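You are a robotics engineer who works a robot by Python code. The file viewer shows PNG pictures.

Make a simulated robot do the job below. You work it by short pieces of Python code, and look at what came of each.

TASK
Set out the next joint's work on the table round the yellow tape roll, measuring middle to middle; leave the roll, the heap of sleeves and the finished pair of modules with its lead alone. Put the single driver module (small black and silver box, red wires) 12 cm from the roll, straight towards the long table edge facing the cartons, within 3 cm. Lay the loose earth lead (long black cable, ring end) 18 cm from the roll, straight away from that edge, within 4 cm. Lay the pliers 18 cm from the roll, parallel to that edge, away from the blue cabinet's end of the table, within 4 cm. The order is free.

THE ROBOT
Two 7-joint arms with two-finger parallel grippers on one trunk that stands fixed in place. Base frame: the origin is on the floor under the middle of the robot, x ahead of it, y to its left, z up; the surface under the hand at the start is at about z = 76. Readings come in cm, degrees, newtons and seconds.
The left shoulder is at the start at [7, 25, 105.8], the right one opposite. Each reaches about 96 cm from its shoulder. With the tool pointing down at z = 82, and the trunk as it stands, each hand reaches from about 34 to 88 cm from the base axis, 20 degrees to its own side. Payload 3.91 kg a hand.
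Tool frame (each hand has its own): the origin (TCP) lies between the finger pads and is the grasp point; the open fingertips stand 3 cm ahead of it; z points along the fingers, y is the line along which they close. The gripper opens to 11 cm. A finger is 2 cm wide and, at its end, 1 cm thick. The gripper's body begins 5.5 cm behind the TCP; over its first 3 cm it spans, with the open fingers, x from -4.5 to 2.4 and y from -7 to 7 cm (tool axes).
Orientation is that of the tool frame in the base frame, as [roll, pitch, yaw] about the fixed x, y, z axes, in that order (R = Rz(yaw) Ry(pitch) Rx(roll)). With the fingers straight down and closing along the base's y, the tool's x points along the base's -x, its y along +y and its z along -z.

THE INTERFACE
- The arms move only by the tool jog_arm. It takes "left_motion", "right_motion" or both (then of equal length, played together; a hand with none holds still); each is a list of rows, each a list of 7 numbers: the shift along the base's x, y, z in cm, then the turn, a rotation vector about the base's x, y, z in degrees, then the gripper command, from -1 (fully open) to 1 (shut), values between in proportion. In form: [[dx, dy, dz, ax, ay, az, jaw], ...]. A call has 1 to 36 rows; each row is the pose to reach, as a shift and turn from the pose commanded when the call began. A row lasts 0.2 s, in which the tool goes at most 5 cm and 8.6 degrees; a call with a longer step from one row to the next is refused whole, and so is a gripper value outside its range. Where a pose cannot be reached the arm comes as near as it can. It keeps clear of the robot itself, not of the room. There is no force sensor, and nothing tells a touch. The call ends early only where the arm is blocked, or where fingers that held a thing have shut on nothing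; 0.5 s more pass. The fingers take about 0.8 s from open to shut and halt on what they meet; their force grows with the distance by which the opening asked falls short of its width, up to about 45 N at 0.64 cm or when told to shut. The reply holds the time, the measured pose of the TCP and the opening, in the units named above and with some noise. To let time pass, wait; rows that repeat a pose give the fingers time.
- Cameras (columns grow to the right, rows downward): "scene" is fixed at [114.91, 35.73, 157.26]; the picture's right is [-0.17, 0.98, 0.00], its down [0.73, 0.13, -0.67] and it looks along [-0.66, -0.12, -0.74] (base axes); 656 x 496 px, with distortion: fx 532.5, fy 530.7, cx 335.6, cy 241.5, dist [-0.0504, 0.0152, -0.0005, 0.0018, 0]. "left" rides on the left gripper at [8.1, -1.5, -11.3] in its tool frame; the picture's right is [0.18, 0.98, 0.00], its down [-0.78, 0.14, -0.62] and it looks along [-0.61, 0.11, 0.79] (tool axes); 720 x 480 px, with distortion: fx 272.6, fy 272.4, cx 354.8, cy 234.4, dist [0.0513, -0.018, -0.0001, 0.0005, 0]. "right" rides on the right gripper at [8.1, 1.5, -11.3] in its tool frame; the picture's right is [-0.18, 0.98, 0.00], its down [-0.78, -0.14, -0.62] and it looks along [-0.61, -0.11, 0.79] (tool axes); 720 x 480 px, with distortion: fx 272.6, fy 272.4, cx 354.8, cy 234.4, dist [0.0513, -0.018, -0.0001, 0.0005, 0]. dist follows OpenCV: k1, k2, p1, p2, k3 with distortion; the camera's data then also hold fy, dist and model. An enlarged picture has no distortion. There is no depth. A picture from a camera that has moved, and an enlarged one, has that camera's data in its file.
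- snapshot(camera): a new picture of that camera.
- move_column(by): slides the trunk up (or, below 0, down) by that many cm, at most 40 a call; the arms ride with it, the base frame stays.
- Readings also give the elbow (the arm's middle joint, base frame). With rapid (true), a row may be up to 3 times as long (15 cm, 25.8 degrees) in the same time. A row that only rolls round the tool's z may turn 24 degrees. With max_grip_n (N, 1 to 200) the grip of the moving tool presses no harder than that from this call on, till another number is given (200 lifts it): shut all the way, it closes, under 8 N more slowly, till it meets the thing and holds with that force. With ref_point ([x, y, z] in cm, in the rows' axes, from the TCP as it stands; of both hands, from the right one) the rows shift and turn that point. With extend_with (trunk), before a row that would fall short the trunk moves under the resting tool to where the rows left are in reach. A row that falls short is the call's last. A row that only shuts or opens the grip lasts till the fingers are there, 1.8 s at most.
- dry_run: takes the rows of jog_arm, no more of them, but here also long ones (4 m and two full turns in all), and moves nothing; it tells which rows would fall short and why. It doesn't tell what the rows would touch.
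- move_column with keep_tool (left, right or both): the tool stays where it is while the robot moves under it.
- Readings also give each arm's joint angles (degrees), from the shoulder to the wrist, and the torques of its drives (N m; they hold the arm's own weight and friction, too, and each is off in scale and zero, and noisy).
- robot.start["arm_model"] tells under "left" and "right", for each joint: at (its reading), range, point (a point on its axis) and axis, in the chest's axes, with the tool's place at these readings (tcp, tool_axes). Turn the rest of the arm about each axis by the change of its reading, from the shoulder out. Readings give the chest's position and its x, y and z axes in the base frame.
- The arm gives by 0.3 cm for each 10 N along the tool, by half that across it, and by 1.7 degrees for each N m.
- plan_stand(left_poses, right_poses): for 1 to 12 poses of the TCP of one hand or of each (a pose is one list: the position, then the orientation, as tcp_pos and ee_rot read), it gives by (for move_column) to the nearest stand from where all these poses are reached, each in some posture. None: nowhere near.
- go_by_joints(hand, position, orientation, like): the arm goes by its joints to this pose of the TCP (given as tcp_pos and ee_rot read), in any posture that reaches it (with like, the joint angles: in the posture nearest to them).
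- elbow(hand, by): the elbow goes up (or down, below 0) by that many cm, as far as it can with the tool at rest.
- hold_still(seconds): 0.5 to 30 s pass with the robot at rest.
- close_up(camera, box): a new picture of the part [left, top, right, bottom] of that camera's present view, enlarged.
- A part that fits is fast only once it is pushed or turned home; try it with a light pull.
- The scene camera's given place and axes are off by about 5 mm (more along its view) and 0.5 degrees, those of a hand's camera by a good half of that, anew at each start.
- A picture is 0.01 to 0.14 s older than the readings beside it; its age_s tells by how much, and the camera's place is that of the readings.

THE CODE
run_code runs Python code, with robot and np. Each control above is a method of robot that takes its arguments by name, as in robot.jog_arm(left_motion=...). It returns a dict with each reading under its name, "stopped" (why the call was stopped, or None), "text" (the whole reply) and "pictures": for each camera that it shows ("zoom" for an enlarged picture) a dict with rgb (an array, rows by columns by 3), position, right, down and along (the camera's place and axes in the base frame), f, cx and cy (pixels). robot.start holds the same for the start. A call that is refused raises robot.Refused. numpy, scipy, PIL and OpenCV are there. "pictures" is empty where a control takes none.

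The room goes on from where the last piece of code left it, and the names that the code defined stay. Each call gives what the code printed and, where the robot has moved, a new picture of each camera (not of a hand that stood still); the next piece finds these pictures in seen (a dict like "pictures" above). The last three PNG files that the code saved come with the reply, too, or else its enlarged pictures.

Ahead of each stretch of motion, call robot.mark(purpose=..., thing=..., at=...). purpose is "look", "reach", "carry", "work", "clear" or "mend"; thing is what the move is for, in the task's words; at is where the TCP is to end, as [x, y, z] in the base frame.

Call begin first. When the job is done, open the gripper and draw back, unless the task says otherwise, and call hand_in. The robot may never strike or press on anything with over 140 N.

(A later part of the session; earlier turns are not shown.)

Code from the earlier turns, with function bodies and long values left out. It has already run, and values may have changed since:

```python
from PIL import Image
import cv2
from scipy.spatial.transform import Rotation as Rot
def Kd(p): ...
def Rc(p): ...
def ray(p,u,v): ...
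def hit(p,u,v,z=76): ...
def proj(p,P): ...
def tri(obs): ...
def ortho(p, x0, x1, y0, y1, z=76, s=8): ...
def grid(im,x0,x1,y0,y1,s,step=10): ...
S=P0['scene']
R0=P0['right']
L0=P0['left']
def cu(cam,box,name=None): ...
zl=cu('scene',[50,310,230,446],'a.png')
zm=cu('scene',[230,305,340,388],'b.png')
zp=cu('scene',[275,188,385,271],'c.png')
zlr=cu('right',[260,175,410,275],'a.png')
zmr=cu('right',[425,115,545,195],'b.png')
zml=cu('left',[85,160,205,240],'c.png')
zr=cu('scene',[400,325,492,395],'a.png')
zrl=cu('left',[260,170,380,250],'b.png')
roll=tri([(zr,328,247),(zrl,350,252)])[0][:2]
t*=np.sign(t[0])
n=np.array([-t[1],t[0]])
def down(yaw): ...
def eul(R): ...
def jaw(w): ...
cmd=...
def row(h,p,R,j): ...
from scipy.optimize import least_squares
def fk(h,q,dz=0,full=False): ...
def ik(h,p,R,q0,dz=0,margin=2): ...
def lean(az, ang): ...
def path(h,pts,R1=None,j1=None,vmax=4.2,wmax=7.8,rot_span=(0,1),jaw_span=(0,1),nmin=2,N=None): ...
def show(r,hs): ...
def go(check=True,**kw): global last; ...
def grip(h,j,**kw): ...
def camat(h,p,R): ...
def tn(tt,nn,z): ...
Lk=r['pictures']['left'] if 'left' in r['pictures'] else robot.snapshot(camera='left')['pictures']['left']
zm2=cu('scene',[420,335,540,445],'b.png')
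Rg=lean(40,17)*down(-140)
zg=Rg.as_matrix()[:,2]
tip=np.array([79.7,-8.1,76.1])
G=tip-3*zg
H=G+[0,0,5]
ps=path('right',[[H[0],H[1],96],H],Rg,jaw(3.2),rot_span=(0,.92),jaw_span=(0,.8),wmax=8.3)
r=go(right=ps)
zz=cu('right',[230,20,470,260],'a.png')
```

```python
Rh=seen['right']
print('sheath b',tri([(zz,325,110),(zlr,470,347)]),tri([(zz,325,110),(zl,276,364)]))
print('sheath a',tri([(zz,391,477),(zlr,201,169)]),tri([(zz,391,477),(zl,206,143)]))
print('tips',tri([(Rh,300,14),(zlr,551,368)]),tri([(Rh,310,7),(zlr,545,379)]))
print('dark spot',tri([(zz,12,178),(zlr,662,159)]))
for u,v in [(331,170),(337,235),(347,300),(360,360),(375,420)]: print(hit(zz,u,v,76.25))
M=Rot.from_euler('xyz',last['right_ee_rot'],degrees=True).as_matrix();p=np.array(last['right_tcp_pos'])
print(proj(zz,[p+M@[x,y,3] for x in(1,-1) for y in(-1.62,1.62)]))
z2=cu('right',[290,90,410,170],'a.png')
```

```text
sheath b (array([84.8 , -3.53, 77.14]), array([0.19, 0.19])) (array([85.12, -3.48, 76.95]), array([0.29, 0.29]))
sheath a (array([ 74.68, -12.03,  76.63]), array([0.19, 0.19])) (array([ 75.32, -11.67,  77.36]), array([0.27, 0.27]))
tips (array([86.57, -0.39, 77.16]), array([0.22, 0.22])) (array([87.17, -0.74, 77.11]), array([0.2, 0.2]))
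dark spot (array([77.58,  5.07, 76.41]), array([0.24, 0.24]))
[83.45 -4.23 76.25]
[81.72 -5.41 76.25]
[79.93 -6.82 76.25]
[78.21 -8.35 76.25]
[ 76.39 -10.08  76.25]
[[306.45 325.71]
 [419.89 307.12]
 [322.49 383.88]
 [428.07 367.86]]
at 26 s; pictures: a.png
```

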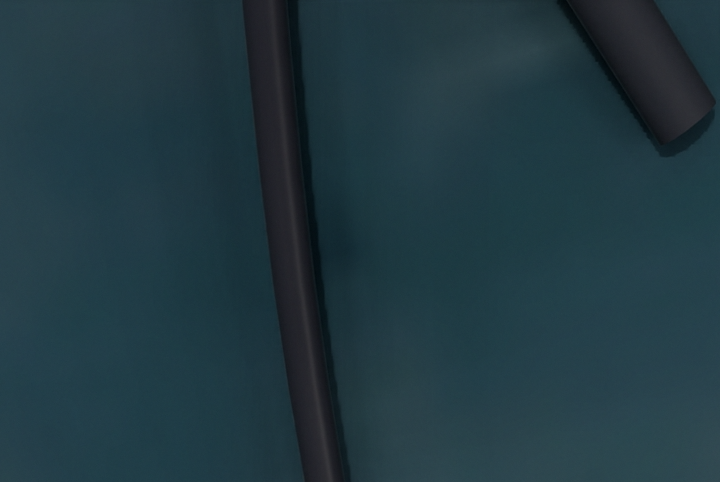

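```python
zh=zz
# tracks: list of (cam, pic, u, v)
tracks={
'ring':[('s',zl,177.5,53),('r',zlr,54.5,69.5)],
'ptip':[('s',zl,200,62),('r',zlr,95,70)],
'sa':[('s',zl,206,143),('r',zlr,201,169),('r',zh,391,477)],
'sb':[('s',zl,276,364),('r',zlr,470,347),('r',zh,325,110)],
'yt':[('s',zl,313,428),('r',zlr,545,379),('r',Rh,310,7)],
'pt':[('s',zl,326,416),('r',zlr,551,368),('r',Rh,300,14)],
'T_speck':[('s',zl,385,51),('r',R0,327,169.3)],
'T_dark':[('s',zl,521,257),('r',zlr,662,159),('r',zh,12,178)],
'T_s2':[('s',S,404,267.3),('l',L0,264,52)],
'T_s3':[('s',S,614.3,309.3),('l',L0,549,138),('l',Lk,422,95)],
'sleeve':[('s',zl,165,366),('r',zlr,353,367),('r',zh,469,176)],
'm0':[('s',zm,283,312),('r',zmr,357,350),('l',zml,331,315)],
'm1':[('s',zm,432,307),('r',zmr,530,293),('l',zml,487,311)],
'm2':[('s',zm,433,370),('r',zmr,534,358),('l',zml,517,371)],
'm3':[('s',zm,281,375),('r',zmr,365,412),('l',zml,365,374)],
'w0':[('s',zm,282,86),('r',zmr,358,165),('l',zml,140,151)],
'w1':[('s',zm,403,185),('r',zmr,438,80),('l',zml,400,93)],
'w2':[('s',zm,184,209),('r',zmr,188,222),('l',zml,161,147)],
'w3':[('s',zm,152,226),('r',zmr,141,227),('l',zml,144,138)],
'roll':[('s',zr,328,247),('l',zrl,350,252)],
'n2':[('s',zm2,487,363),('l',Lk,164,80)],
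'n3':[('s',zm2,402,431),('l',Lk,90,66)],
}
def tipsW(r,h,pts):
    M=Rot.from_euler('xyz',r[h+'_ee_rot'],degrees=True).as_matrix();p=np.array(r[h+'_tcp_pos']);w=r[h+'_grip_width']/2
    return [(h[0],pic,u,v,p,M,sx,sy,w) for pic,u,v,sx,sy in pts]
ft=tipsW(last,'right',[(zh,290,331,1,-1),(zh,414,311,1,1),(zh,308,386,-1,-1)])+tipsW(robot.start,'right',[(R0,251.5,196.5,1,-1),(R0,264,221.5,-1,-1),(zmr,143,297,1,1)])+tipsW(robot.start,'left',[(L0,256.5,167.5,1,-1),(L0,444.5,199,1,1),(L0,433,223.5,-1,1)])
names=list(tracks);ci={'s':0,'r':1,'l':2}
def rres(e,c,pic,rc,X):
    k=e[ci[c]*6:ci[c]*6+6];Rm=Rc(pic);o=pic['position']+Rm@k[:3];d=Rm@Rot.from_rotvec(np.radians(k[3:])).apply(rc)
    dist=np.linalg.norm(X-o);return np.cross(X-o,d)/np.hypot(0.05,dist*1.0/pic['f'])
OB=[(i,c,pic,Rc(pic).T@ray(pic,u,v)) for i,nm in enumerate(names) for c,pic,u,v in tracks[nm]]
FT=[(c,pic,Rc(pic).T@ray(pic,u,v),p,M,sx,sy,w) for c,pic,u,v,p,M,sx,sy,w in ft]
def F(x):
    e=x[:18];X=x[20:].reshape(-1,3);out=[e/np.array([.5,.5,.9,.5,.5,.5]+[.3]*12),[x[19]/.2]]
    for i,c,pic,rc in OB: out.append(rres(e,c,pic,rc,X[i]))
    for c,pic,rc,p,M,sx,sy,w in FT: out.append(rres(e,c,pic,rc,p+M@[sx,sy*(w+x[19]),3]))
    out.append([(X[i,2]-x[18])/.08 for i,nm in enumerate(names) if nm[:2]=='T_'])
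    return np.concatenate(out)
x0=np.r_[np.zeros(18),75.8,0,np.concatenate([tri([o[1:] for o in tracks[nm]])[0] for nm in names])]
sol=least_squares(F,x0,loss='soft_l1');x=sol.x
cov=np.linalg.inv(sol.jac.T@sol.jac)
print(x[:18].reshape(3,6),'table',x[18],np.sqrt(cov[18,18]),x[19],'rms',np.sqrt(np.mean(F(x)**2)))
for nm,X in zip(names,x[20:].reshape(-1,3)): print(nm,X)
EC=x[:18].reshape(3,6)
def cor(c,pic):
    k=EC[ci[c]];Rm=Rc(pic);d=dict(pic);d['position']=pic['position']+Rm@k[:3];R2=Rm@Rot.from_rotvec(np.radians(k[3:])).as_matrix()
    d['right'],d['down'],d['along']=R2.T;return d
for z in (76.3,76.6):
    print(z,[hit(cor('r',zh),u,v,z)[:2] for u,v in [(337,235),(347,300),(360,360)]],[hit(cor('s',zl),u,v,z)[:2] for u,v in [(263,298),(252,258),(238,217)]])
```

```text
[[-0.1  -0.05  0.32  0.19  0.06 -0.38]
 [ 0.24 -0.25  0.15 -0.31  0.07 -0.22]
 [ 0.22 -0.18 -0.39  0.    0.13 -0.12]] table 76.0589961867623 0.15995471695937688 0.1150216217330279 rms 0.3859754261008473
ring [ 70.15 -16.08  76.08]
ptip [ 70.43 -14.68  76.06]
sa [ 74.93 -12.    76.45]
sb [85.03 -3.46 76.84]
yt [87.43 -0.63 76.74]
pt [86.83 -0.29 76.77]
T_speck [68.13 -5.74 76.06]
T_dark [77.74  5.16 76.05]
T_s2 [46.73 37.5  76.06]
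T_s3 [49.81 77.26 76.07]
sleeve [85.78 -8.55 76.3 ]
m0 [72.   18.45 78.48]
m1 [71.11 22.55 78.49]
m2 [73.01 22.97 78.5 ]
m3 [73.9  18.86 78.48]
w0 [66.08 17.06 80.69]
w1 [66.1  20.45 76.38]
w2 [68.44 14.43 77.02]
w3 [68.73 13.46 76.28]
roll [67.07 46.29 77.85]
n2 [75.3  57.29 78.34]
n3 [78.26 54.34 78.31]
76.3 [array([81.92, -5.6 ]), array([80.15, -7.  ]), array([78.46, -8.52])] [array([81.95, -5.71]), array([80.17, -7.1 ]), array([78.31, -8.71])]
76.6 [array([81.95, -5.62]), array([80.2, -7. ]), array([78.54, -8.49])] [array([82.07, -5.55]), array([80.3 , -6.95]), array([78.44, -8.55])]
at 26 s; pictures: none, as the robot has not moved
```

```python
ZT=76.03
roll=np.array([67.2,46.27]);Tl=roll-18*n;Tp=roll-18*t;Tm=roll+12*n
cmd['right']['p']=cmd['right']['p']+np.array([0.15,0.05,-0.04])
tip=np.array([79.8,-7.35,76.42]);G=tip-3*zg
robot.mark(purpose='reach',thing='loose earth lead',at=G.round(2).tolist())
r=go(right=path('right',[G],vmax=2.0))
zz=cu('right',[270,120,430,280],'a.png');z2=cu('scene',[60,320,170,440],'b.png')
```

```text
stopped None t 27.5 chest [0.53, 0.16, 105.67]
right cmd [79.13 -7.91 79.29] [180.0, -17.0, 40.0] 
  meas [79.15, -8.03, 79.35] [-180.0, -16.7, 39.9] w 3.26 
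  q [77.9, 16.2, -78.5, 58.4, -104.6, 73.6, 1.0] tq [29.8, -0.6, 9.12, 5.84, 0.15, -0.18, 0.5]
at 28 s; pictures: scene, right, a.png, b.png
```

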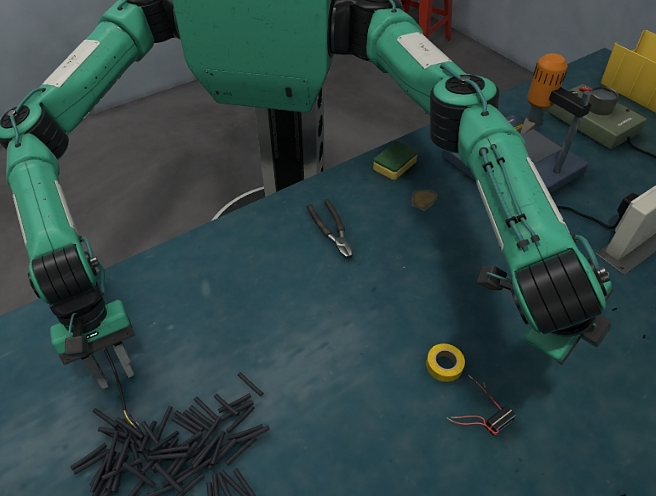

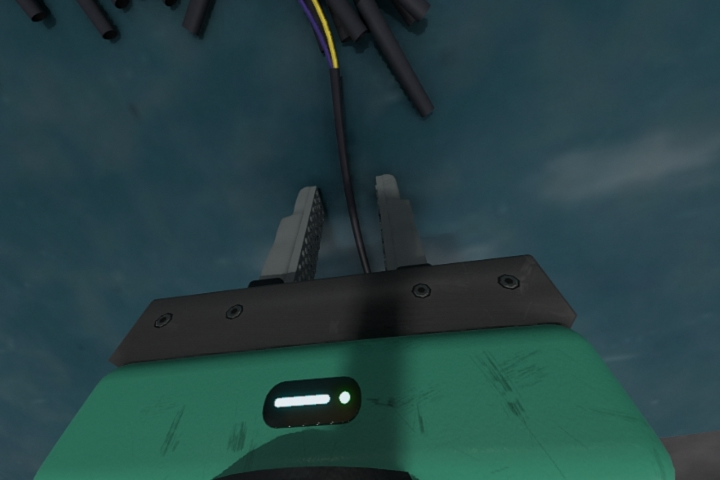

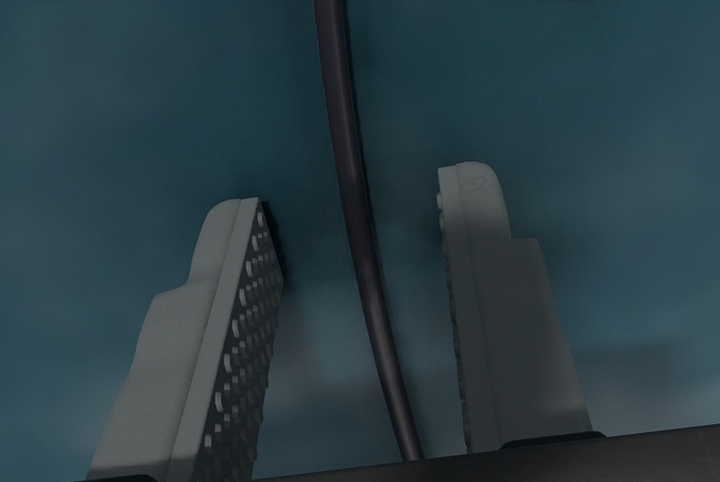

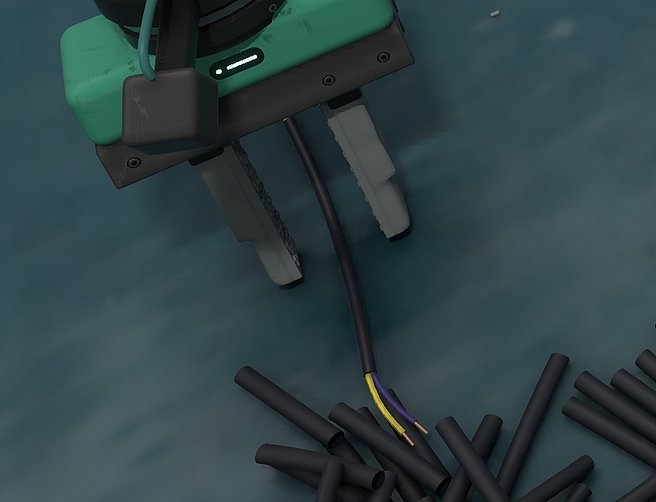

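```python
c=cmd['right']
r=go(right=[(c['p']-[0,0,0.1],c['R'],jaw(1.6)),(c['p']-[0,0,0.1],c['R'],1.0)],max_grip_n=20,check=False)
zz=cu('right',[270,120,430,280],'a.png');z2=cu('scene',[60,320,170,440],'b.png')
```

```text
stopped None t 29.9 chest [0.53, 0.16, 105.67]
right cmd [79.13 -7.91 79.19] [180.0, -17.0, 40.0] 
  meas [79.11, -7.99, 79.27] [-179.8, -16.7, 39.8] w 0.42 
  q [77.8, 16.3, -78.4, 58.3, -104.5, 73.6, 0.9] tq [30.13, 0.28, 8.79, 5.07, 0.16, -0.14, 0.48]
at 30 s; pictures: scene, right, a.png, b.png
```

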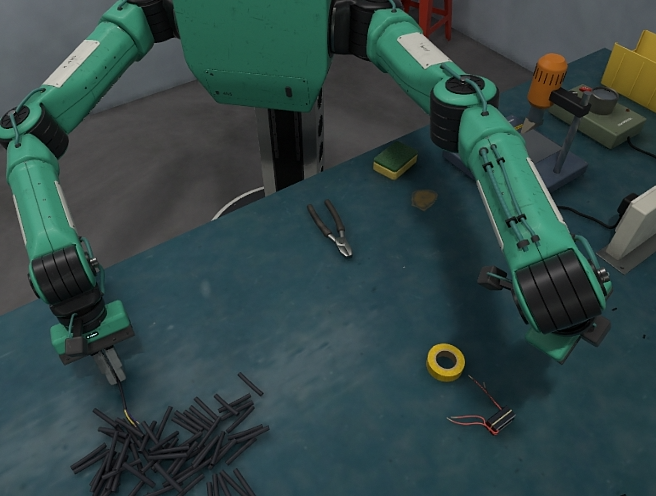

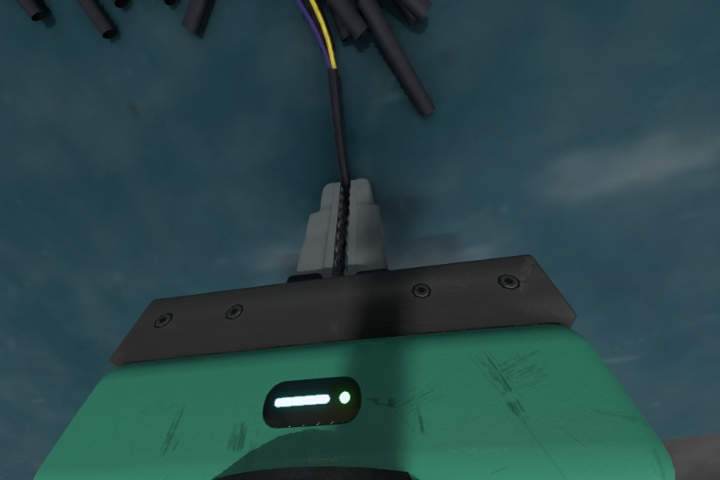

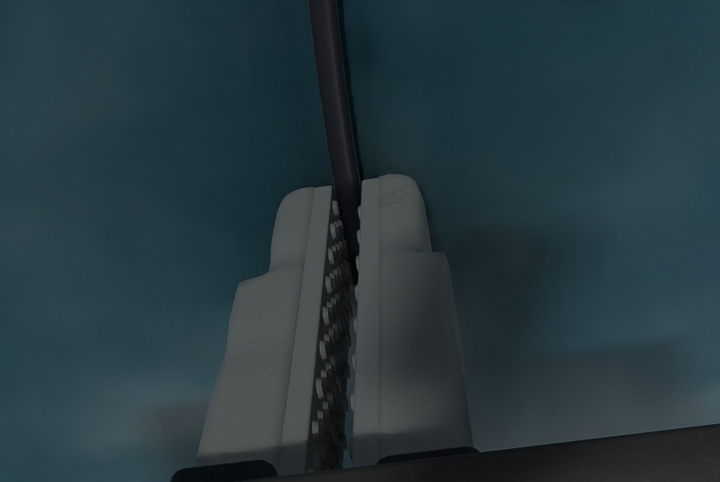

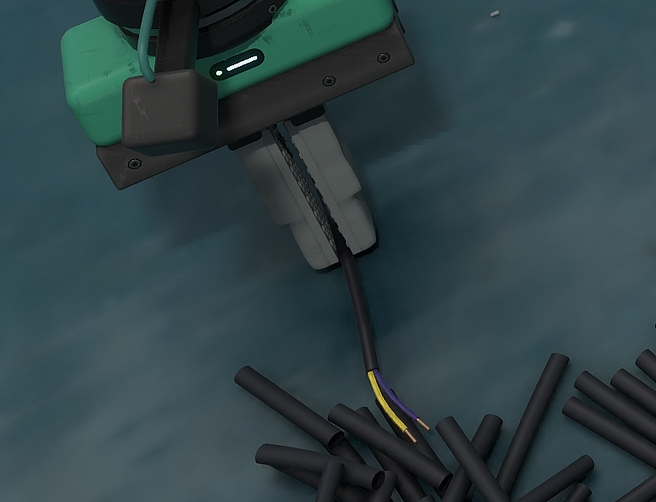

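```python
robot.mark(purpose='carry',thing='loose earth lead',at=[54.2,33.4,79.2])
r=go(right=path('right',[G+[0,0,5],G+[-1.5,0,9]],vmax=3))
z2=cu('scene',[10,270,190,450],'b.png')
for az,an in [(65,18),(75,17),(75,18),(75,19),(80,18),(80,19),(85,19)]:
    R=lean(az,an)*down(az-180);p=np.array([*(Tl+0.5*np.array([np.cos(np.radians(az)),np.sin(np.radians(az))])),76.4])-3*R.as_matrix()[:,2]
    ps=path('right',[[72,12,92],p+[1,-2,14],p+[0,0,10],p],R,rot_span=(0,.8))
    print(az,an,len(ps),robot.dry_run(right_motion=[row('right',*x) for x in ps])['text'])
```

```text
stopped None t 31.5 chest [0.53, 0.16, 105.67]
right cmd [77.63 -7.91 88.29] [180.0, -17.0, 40.0] 
  meas [77.55, -7.91, 88.28] [-179.9, -16.8, 39.9] w 0.42 
  q [83.9, 18.7, -76.4, 64.7, -101.6, 81.0, 4.7] tq [30.42, -0.85, 9.37, 4.81, 0.28, -0.15, 0.45]
65 18 16 every row is in reach
75 17 16 every row is in reach
75 18 16 every row is in reach
75 19 16 every row is in reach
80 18 16 every row is in reach
80 19 16 every row is in reach
85 19 16 every row is in reach
at 32 s; pictures: scene, right, b.png
```

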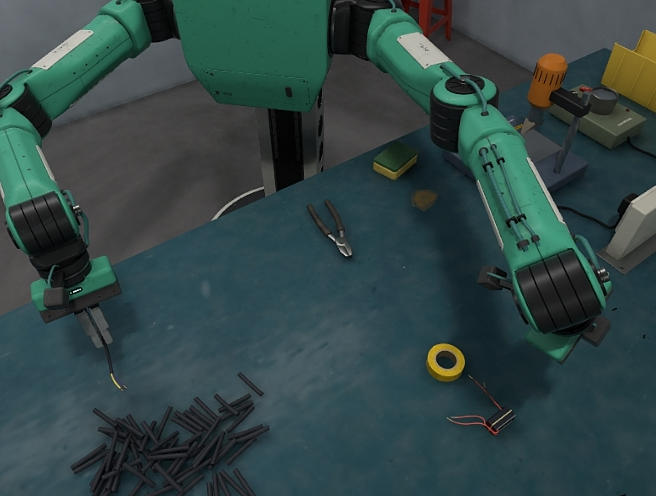

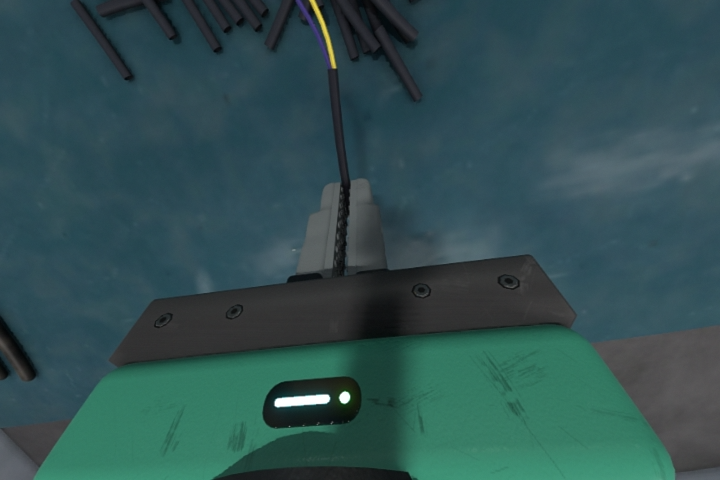

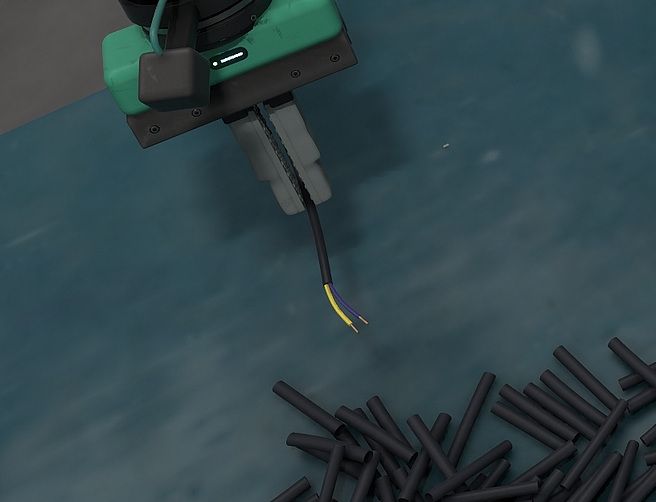

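```python
az=77;R=lean(az,17)*down(az-180);dv=np.array([np.cos(np.radians(az)),np.sin(np.radians(az))])
PL=np.array([*(Tl+0.8*dv),76.38])-3*R.as_matrix()[:,2]
robot.mark(purpose='carry',thing='loose earth lead',at=PL.round(2).tolist())
ps=path('right',[[71,10,90],PL+[1,-2,12],PL+[0,0,10],PL],R,rot_span=(0,.8),vmax=3.8)
r=go(right=ps)
z2=cu('scene',[290,210,470,350],'b.png');zz=cu('right',[230,0,470,260],'a.png')
```

```text
stopped None t 35.9 chest [0.6, 0.2, 105.76]
right cmd [54.32 33.6  79.25] [180.0, -17.0, 77.0] 
  meas [54.48, 33.59, 79.23] [180.0, -16.9, 76.9] w 0.42 
  q [77.2, -22.9, -85.8, 54.2, -105.2, 73.4, -0.3] tq [24.7, -4.67, 8.82, 5.81, 0.23, -0.16, 0.43]
at 36 s; pictures: scene, right, b.png, a.png
```

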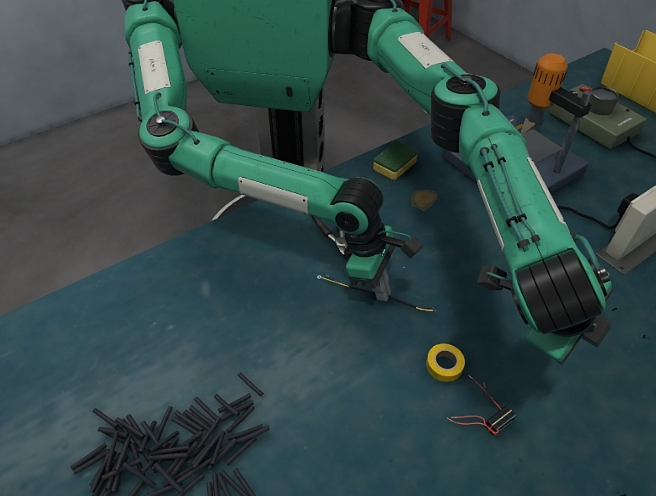

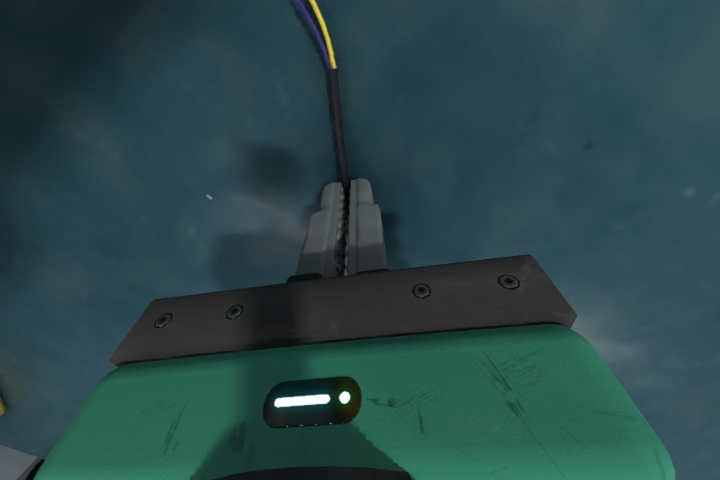

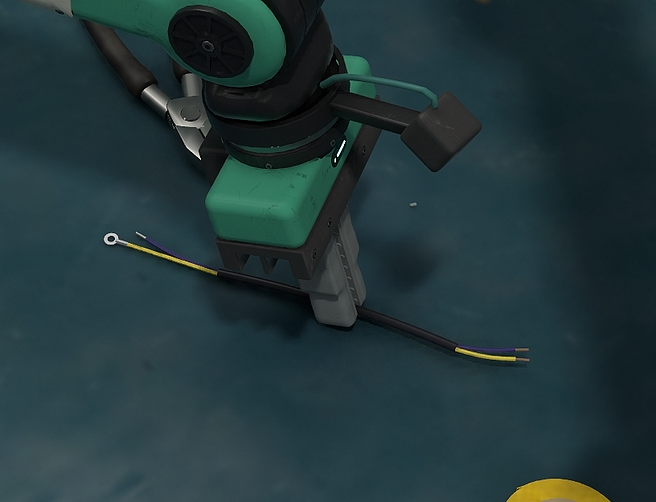

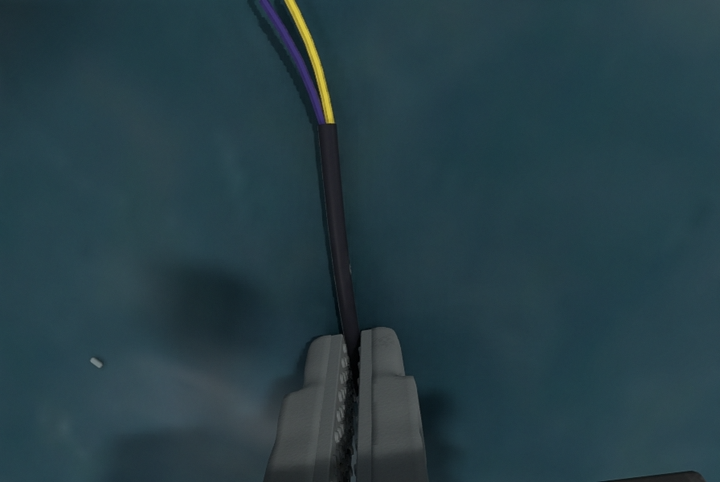

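```python
robot.mark(purpose='clear',thing='loose earth lead',at=[58,-12,98])
c=cmd['right']
ps=[(c['p'],c['R'],jaw(3.2))]+path('right',[PL+[-0.5,-2.5,12],[55,18,98],[58,-12,98]],down(-125),jaw(3.2),rot_span=(.25,1),jaw_span=(-1,0),vmax=4.5)
r=go(right=ps)
z2=cu('scene',[280,185,460,335],'b.png')
c2=cor('s',zp)
print('pliers',[hit(c2,u,v,76.9).round(2) for u,v in [(205,103),(309,73),(396,324),(442,412),(310,270),(392,243),(283,272),(416,240)]])
Image.fromarray(grid(ortho(c2,28,50,12,32,z=76.8,s=36),28,50,12,32,36,step=2)).save('a.png')
```

```text
stopped None t 40.6 chest [0.6, -0.01, 105.69]
right cmd [ 58. -12.  98.] [180.0, 0.0, 55.0] 
  meas [57.95, -11.97, 98.03] [179.8, 0.1, 55.1] w 3.22 
  q [96.3, 32.2, -81.2, 98.5, -83.2, 101.2, 12.2] tq [24.7, -1.11, 10.68, 2.27, 0.08, 0.0, 0.48]
pliers [array([33.64, 15.67, 76.9 ]), array([31.39, 19.09, 76.9 ]), array([43.05, 24.33, 76.9 ]), array([46.65, 26.51, 76.9 ]), array([41.1 , 20.98, 76.9 ]), array([39.32, 23.55, 76.9 ]), array([41.37, 20.08, 76.9 ]), array([39.02, 24.35, 76.9 ])]
at 41 s; pictures: scene, right, b.png, a.png
```

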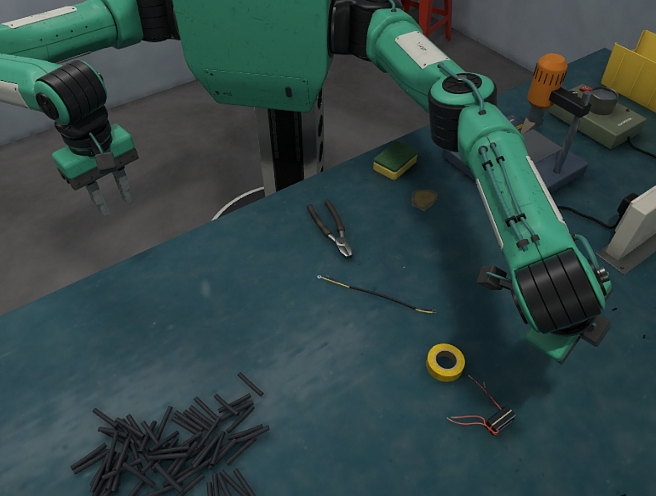

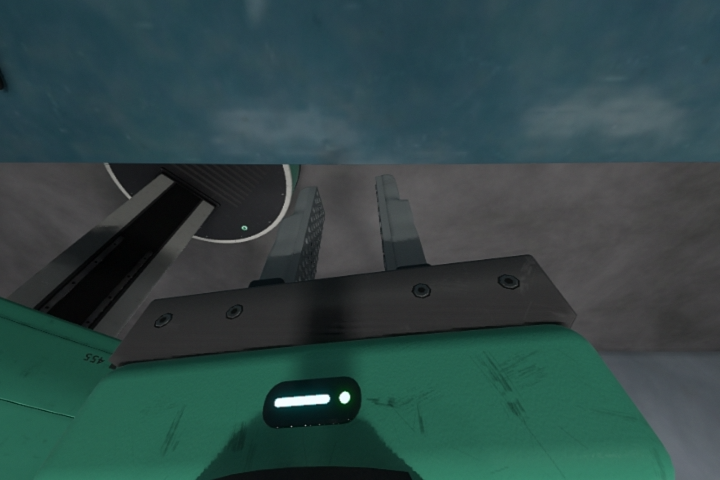

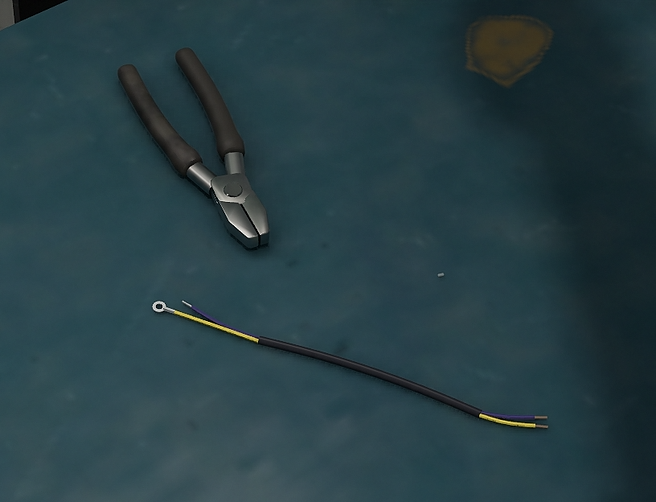

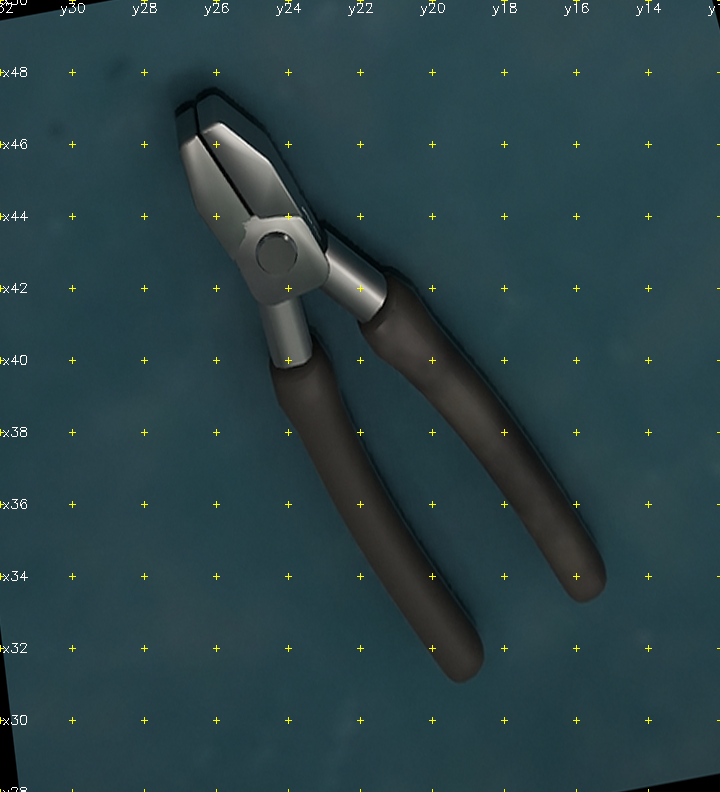

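```python
c2=cor('s',z2)
lp=np.array([hit(c2,u,v,76.3)[:2] for u,v in [(152,305),(259,340),(320,354),(370,371),(425,393),(480,414),(515,423),(548,424)]])
d=np.r_[0,np.cumsum(np.linalg.norm(np.diff(lp,axis=0),axis=1))]
print(lp,'arc mid',[np.interp(d[-1]/2,d,lp[:,i]) for i in(0,1)],'ends mid',(lp[0]+lp[-1])/2,'target',Tl)
Sc=cor('s',S)
print('pole base',hit(Sc,557,170,80),'plate',hit(Sc,527,149,80))
for z in (90,95,100,105): print(z,'gun top',hit(Sc,552,58,z),'pole top',hit(Sc,587,91,z))
PG=np.array([39.9,22.2,79.25]);Rp=down(32.7)
q=np.array(last['left_joint angles'])
ps=path('left',[[50,34,98],[*PG[:2],95],PG+[0,0,6]],Rp,jaw(7.5),rot_span=(0,.8),jaw_span=(0,.5))
for p,R,j in ps+[(PG,Rp,0)]:
    q,e1,e2=ik('left',p,R,q);print(p,fk('left',q,full=True)[2][3],round(e1,2))
print(robot.dry_run(left_motion=[row('left',*x) for x in ps+[(PG,Rp,0)]])['text'])
```

```text
[[52.28 21.18]
 [53.67 27.71]
 [54.02 31.28]
 [54.69 34.21]
 [55.65 37.41]
 [56.51 40.54]
 [56.76 42.49]
 [56.5  44.28]] arc mid [np.float64(54.36863960740663), np.float64(32.79335317942242)] ends mid [54.39 32.73] target [54.34 33.68]
pole base [15.5  68.74 80.  ] plate [ 8.98 62.51 80.  ]
90 gun top [-16.74  67.78  90.  ] pole top [-2.53 74.42 90.  ]
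95 gun top [-6.94 65.38 95.  ] pole top [ 6.21 71.52 95.  ]
100 gun top [  2.86  62.98 100.  ] pole top [ 14.95  68.63 100.  ]
105 gun top [ 12.66  60.58 105.  ] pole top [ 23.69  65.73 105.  ]
[70.49 59.37 98.  ] [ 41.63  44.67 110.83] 0.0
[68.98 57.5  97.99] [ 38.95  48.33 112.56] 0.0
[66.58 54.54 97.95] [ 36.    51.62 113.68] 0.0
[64.05 51.43 97.87] [ 33.59  53.99 113.78] 0.0
[61.53 48.32 97.74] [ 31.64  55.71 113.61] 0.0
[58.99 45.22 97.55] [ 30.03  57.   113.34] 0.0
[56.46 42.12 97.28] [ 28.72  57.97 113.03] 0.0
[53.93 39.04 96.92] [ 27.69  58.69 112.72] 0.0
[51.4  35.97 96.42] [ 26.94  59.2  112.43] 0.0
[48.89 32.93 95.74] [ 26.48  59.52 112.15] 0.0
[46.4  29.94 94.79] [ 26.32  59.67 111.84] 0.0
[43.99 27.05 93.42] [ 26.49  59.64 111.43] 0.0
[41.79 24.44 91.34] [ 27.98  58.81 111.15] 0.0
[40.3  22.67 88.36] [ 29.45  57.99 110.24] 0.0
[39.92 22.23 86.04] [ 30.05  57.69 109.29] 0.0
[39.9  22.2  85.25] [ 30.16  57.64 108.94] 0.0
[39.9  22.2  79.25] [ 30.91  57.26 106.21] 0.0
every row is in reach
at 41 s; pictures: scene
```

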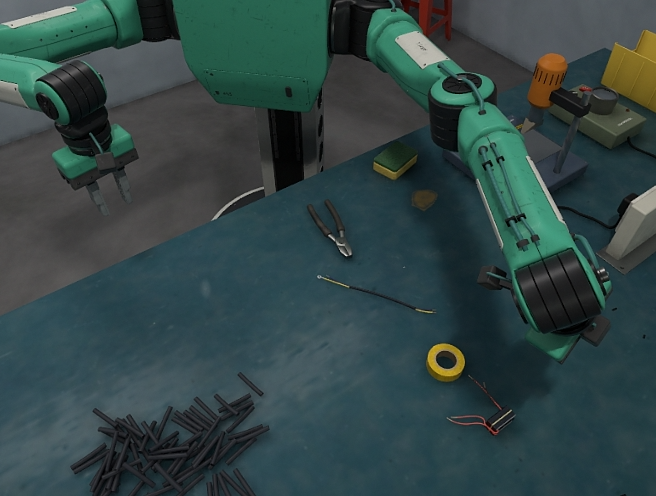

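```python
robot.mark(purpose='reach',thing='pliers',at=PG.tolist())
r=go(left=ps);print('elbow',r['left_elbow'])
r=robot.move_column(by=24,keep_tool='left');last=r;show(r,['left','right']);print('elbow',r['left_elbow'])
zz=cu('left',[220,0,490,260],'a.png')
```

```text
stopped None t 44.8 chest [0.39, -0.0, 105.63]
left cmd [39.9  22.2  85.25] [-180.0, 0.0, -147.3] 
  meas [39.95, 22.22, 85.27] [179.7, 0.1, -147.3] w 7.39 
  q [107.7, 55.8, -112.5, 135.9, 91.3, -77.9, 110.7] tq [14.39, -2.3, 7.79, -1.39, 0.06, 0.03, -0.04]
elbow [30.0, 57.51, 112.29]
stopped None t 49.0 chest [0.57, 0.08, 129.55]
left cmd [39.9  22.2  85.25] [-180.0, 0.0, -147.3] 
  meas [39.92, 22.24, 85.1] [179.7, 0.0, -147.4] w 7.39 
  q [80.7, 47.1, -124.6, 121.2, 59.5, -59.9, 117.3] tq [16.85, 2.33, 7.13, 2.82, 0.2, -0.16, -0.06]
right cmd [ 58. -12.  98.] [180.0, 0.0, 55.0] 
  meas [58.13, -12.1, 121.99] [179.8, 0.1, 55.1] w 3.22 
  q [96.3, 32.3, -81.2, 98.3, -83.2, 101.3, 12.0] tq [25.26, -1.62, 11.02, 1.9, 0.24, 0.17, 0.46]
elbow [34.98, 53.4, 124.0]
at 49 s; pictures: scene, right, left, a.png
```

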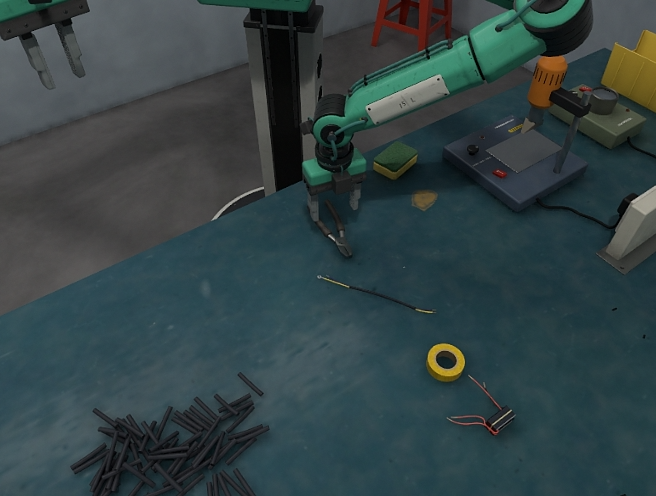

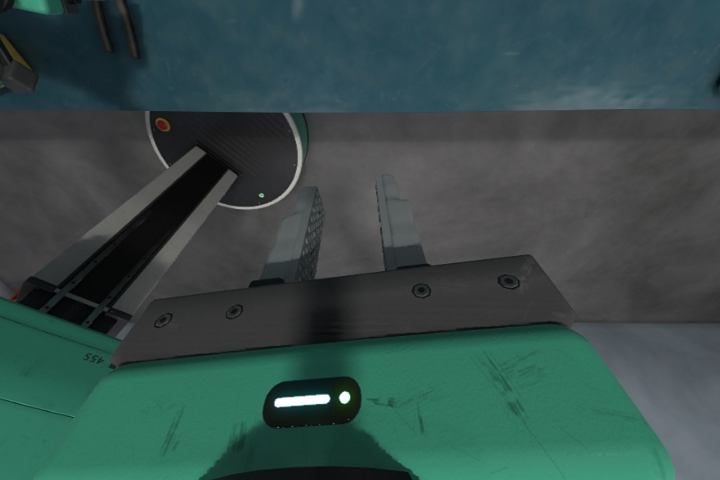

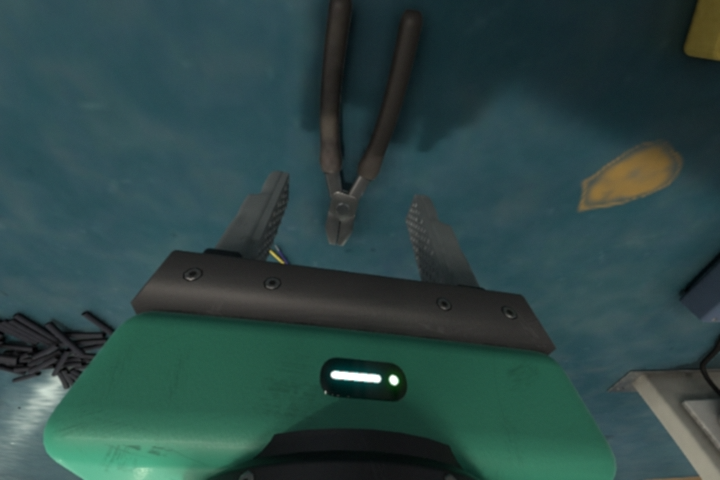

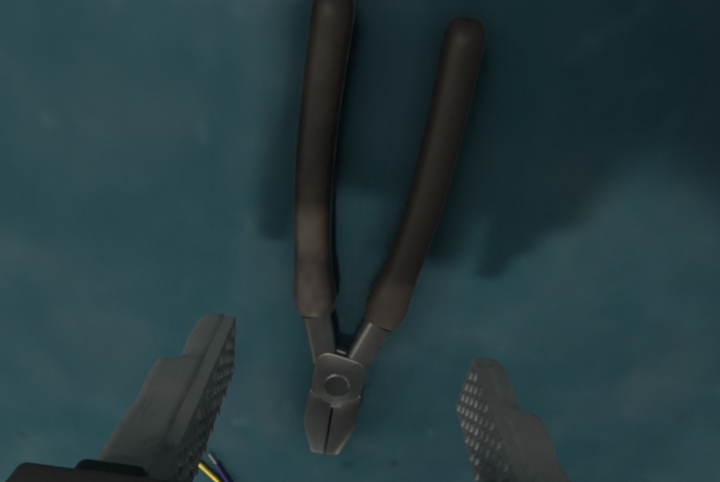

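```python
cmd['right']['p']=cmd['right']['p']+[0,0,24]
cmd['left']['p']=np.array([39.92,22.23,85.12])
cl=cor('l',zz);cs_=cor('s',zp)
print('pivot',tri([(cl,337,385),(cs_,396,324)]),'tip',tri([(cl,324,453),(cs_,443,405)]))
print([hit(cl,u,v,76.7) for u,v in [(295,285),(410,303),(465,18),(296,200),(440,215)]])
```

```text
pivot (array([43.2 , 24.34, 77.06]), array([0.02, 0.02])) tip (array([46.55, 26.48, 77.11]), array([0.04, 0.04]))
[array([41.  , 20.13, 76.7 ]), array([38.42, 24.02, 76.7 ]), array([31.09, 18.67, 76.7 ]), array([38.5 , 18.18, 76.7 ]), array([35.33, 22.34, 76.7 ])]
at 49 s; pictures: none, as the robot has not moved
```

```python
PG=np.array([39.75,22.1,79.28])
robot.mark(purpose='reach',thing='pliers',at=PG.tolist())
ps=path('left',[PG],vmax=2.4);ps.append((PG,Rp,1.0))
r=go(left=ps,max_grip_n=30)
zz=cu('left',[220,40,490,280],'a.png')
Rq=down(np.degrees(np.arctan2(t[1],t[0])));PQ=np.array([*(Tp+0.2*t),79.3])
pc=path('left',[PG+[0,0,11],PG+[1,8,9],PQ+[-1,-6,9],PQ+[0,0,11],PQ],Rq,rot_span=(.12,.85),vmax=3.5)
print(len(pc),PQ,robot.dry_run(left_motion=[row('left',*x) for x in pc])['text'])
q=np.array(last['left_joint angles'])
for p,R,j in pc:
    q,e1,e2=ik('left',p,R,q,dz=24);print(p,fk('left',q,24,full=True)[2][3],round(e1,2))
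```

```text
stopped None t 51.7 chest [0.57, 0.06, 129.6]
left cmd [39.75 22.1  79.28] [-180.0, 0.0, -147.3] 
  meas [39.82, 22.08, 79.51] [179.9, 0.1, -147.4] w 4.82 
  q [74.7, 43.9, -125.9, 114.9, 54.6, -55.6, 118.7] tq [16.51, 3.48, 6.7, 2.72, 0.29, 0.0, -0.13]
17 [54.75 58.99 79.3 ] every row is in reach
[39.75 22.11 79.97] [ 35.65  51.7  120.91] 0.0
[39.8  22.37 82.03] [ 35.31  52.45 122.19] 0.0
[40.2  23.84 84.87] [ 34.06  54.16 124.28] 0.0
[41.15 26.61 86.64] [ 32.27  56.02 126.35] 0.0
[42.34 29.71 87.51] [ 30.34  57.61 127.75] 0.0
[43.64 32.87 87.97] [ 28.57  58.85 128.67] 0.0
[44.99 36.03 88.22] [ 27.04  59.79 129.27] 0.0
[46.37 39.18 88.33] [ 25.8   60.48 129.61] 0.0
[47.76 42.33 88.35] [ 24.88  60.95 129.77] 0.0
[49.17 45.47 88.26] [ 24.31  61.23 129.77] 0.0
[50.56 48.61 88.05] [ 24.08  61.33 129.62] 0.0
[51.94 51.74 87.63] [ 24.21  61.27 129.29] 0.0
[53.23 54.81 86.78] [ 24.74  61.   128.65] 0.0
[54.28 57.49 84.96] [ 25.77  60.42 127.45] 0.0
[54.7  58.78 82.03] [ 27.07  59.54 125.7 ] 0.0
[54.75 58.98 79.98] [ 27.85  58.91 124.46] 0.0
[54.75 58.99 79.3 ] [ 28.09  58.68 124.03] 0.0
at 52 s; pictures: scene, left, a.png
```

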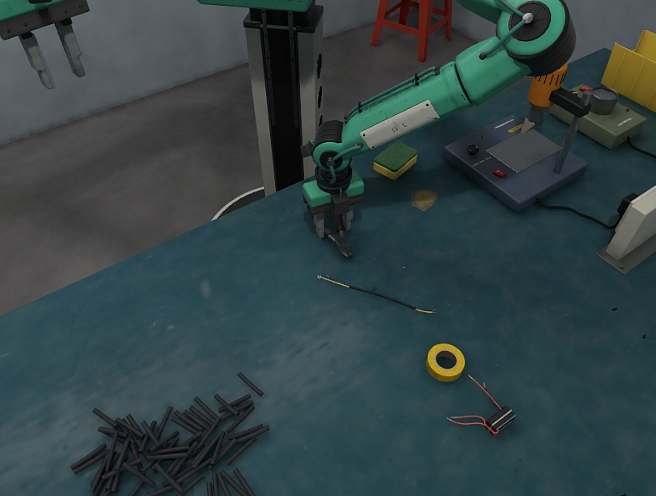

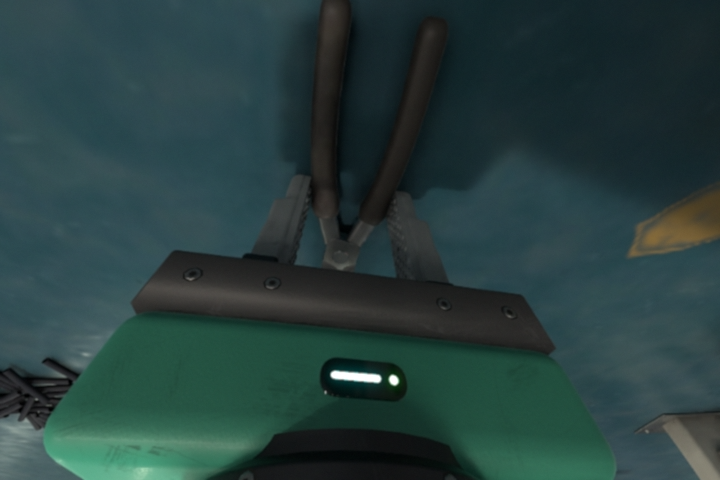

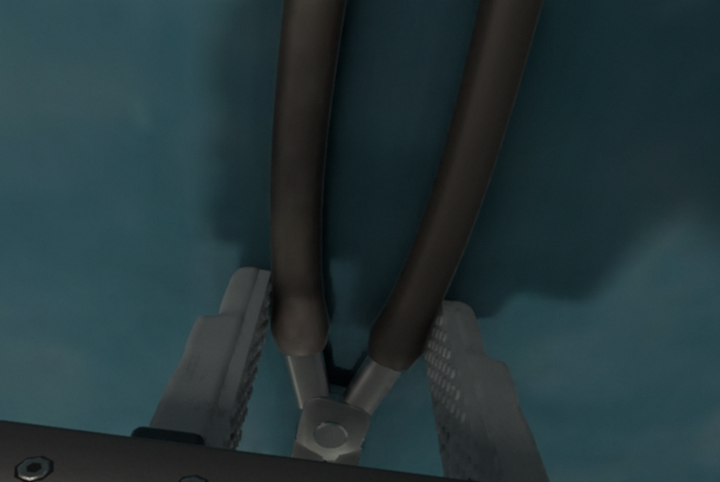

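```python
robot.mark(purpose='carry',thing='pliers',at=PQ.round(2).tolist())
r=go(left=path('left',[PG+[0,0,3]],vmax=1.5))
zz=cu('left',[220,40,490,280],'a.png');z2=cu('scene',[280,170,400,280],'b.png')
```

```text
stopped None t 52.8 chest [0.58, 0.08, 129.6]
left cmd [39.75 22.1  82.28] [-180.0, 0.0, -147.3] 
  meas [39.77, 22.13, 82.33] [179.8, 0.1, -147.4] w 4.82 
  q [77.3, 45.8, -124.9, 118.3, 56.8, -58.0, 117.9] tq [17.17, 2.24, 7.16, 2.76, 0.22, -0.1, -0.16]
at 53 s; pictures: scene, left, a.png, b.png
```

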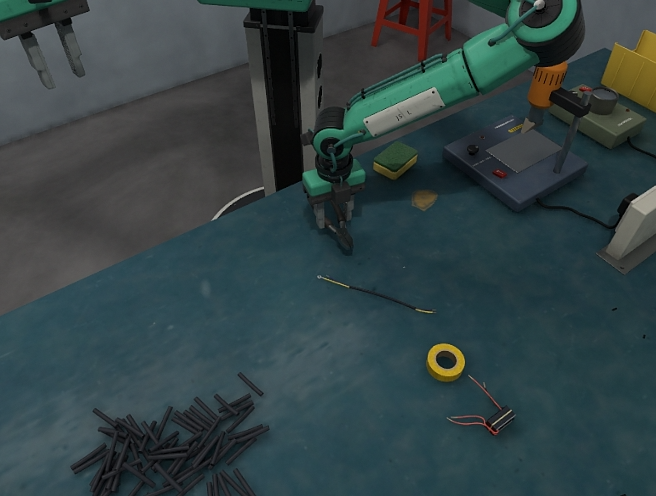

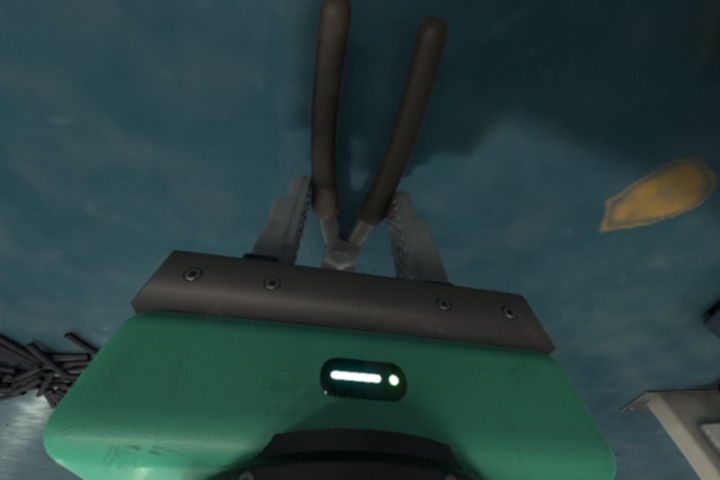

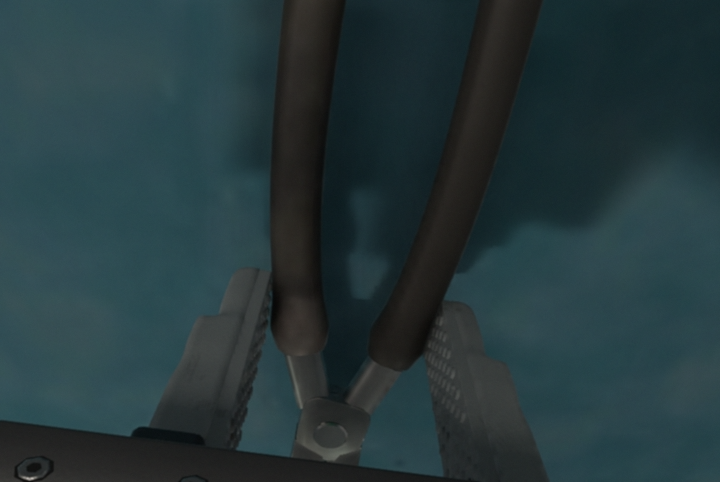

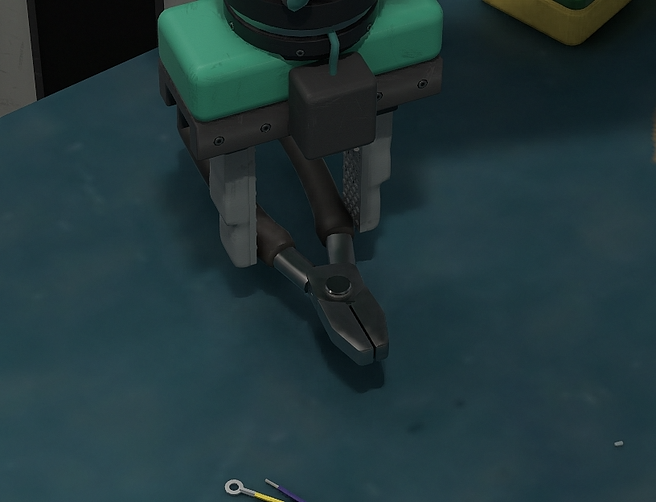

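```python
PQ[2]=79.35
pc=path('left',[PG+[0,2,7.5],[44,42,86],PQ+[-0.5,-1,9],PQ+[0,0,6],PQ],Rq,rot_span=(.05,.85),vmax=3.3,wmax=7)
r=go(left=pc);print('elbow',r['left_elbow'])
zz=cu('left',[220,40,490,280],'a.png');z2=cu('scene',[440,240,590,370],'b.png')
```

```text
stopped None t 56.6 chest [0.47, 0.12, 129.83]
left cmd [54.75 58.99 79.35] [180.0, 0.0, 134.39] 
  meas [54.71, 59.15, 79.39] [179.8, 0.2, 134.5] w 4.82 
  q [74.2, 61.6, -118.5, 68.3, 99.9, -47.4, -40.7] tq [15.4, 5.78, 6.11, -2.85, 0.06, -0.36, -0.02]
elbow [26.69, 59.5, 123.36]
at 57 s; pictures: scene, left, a.png, b.png
```

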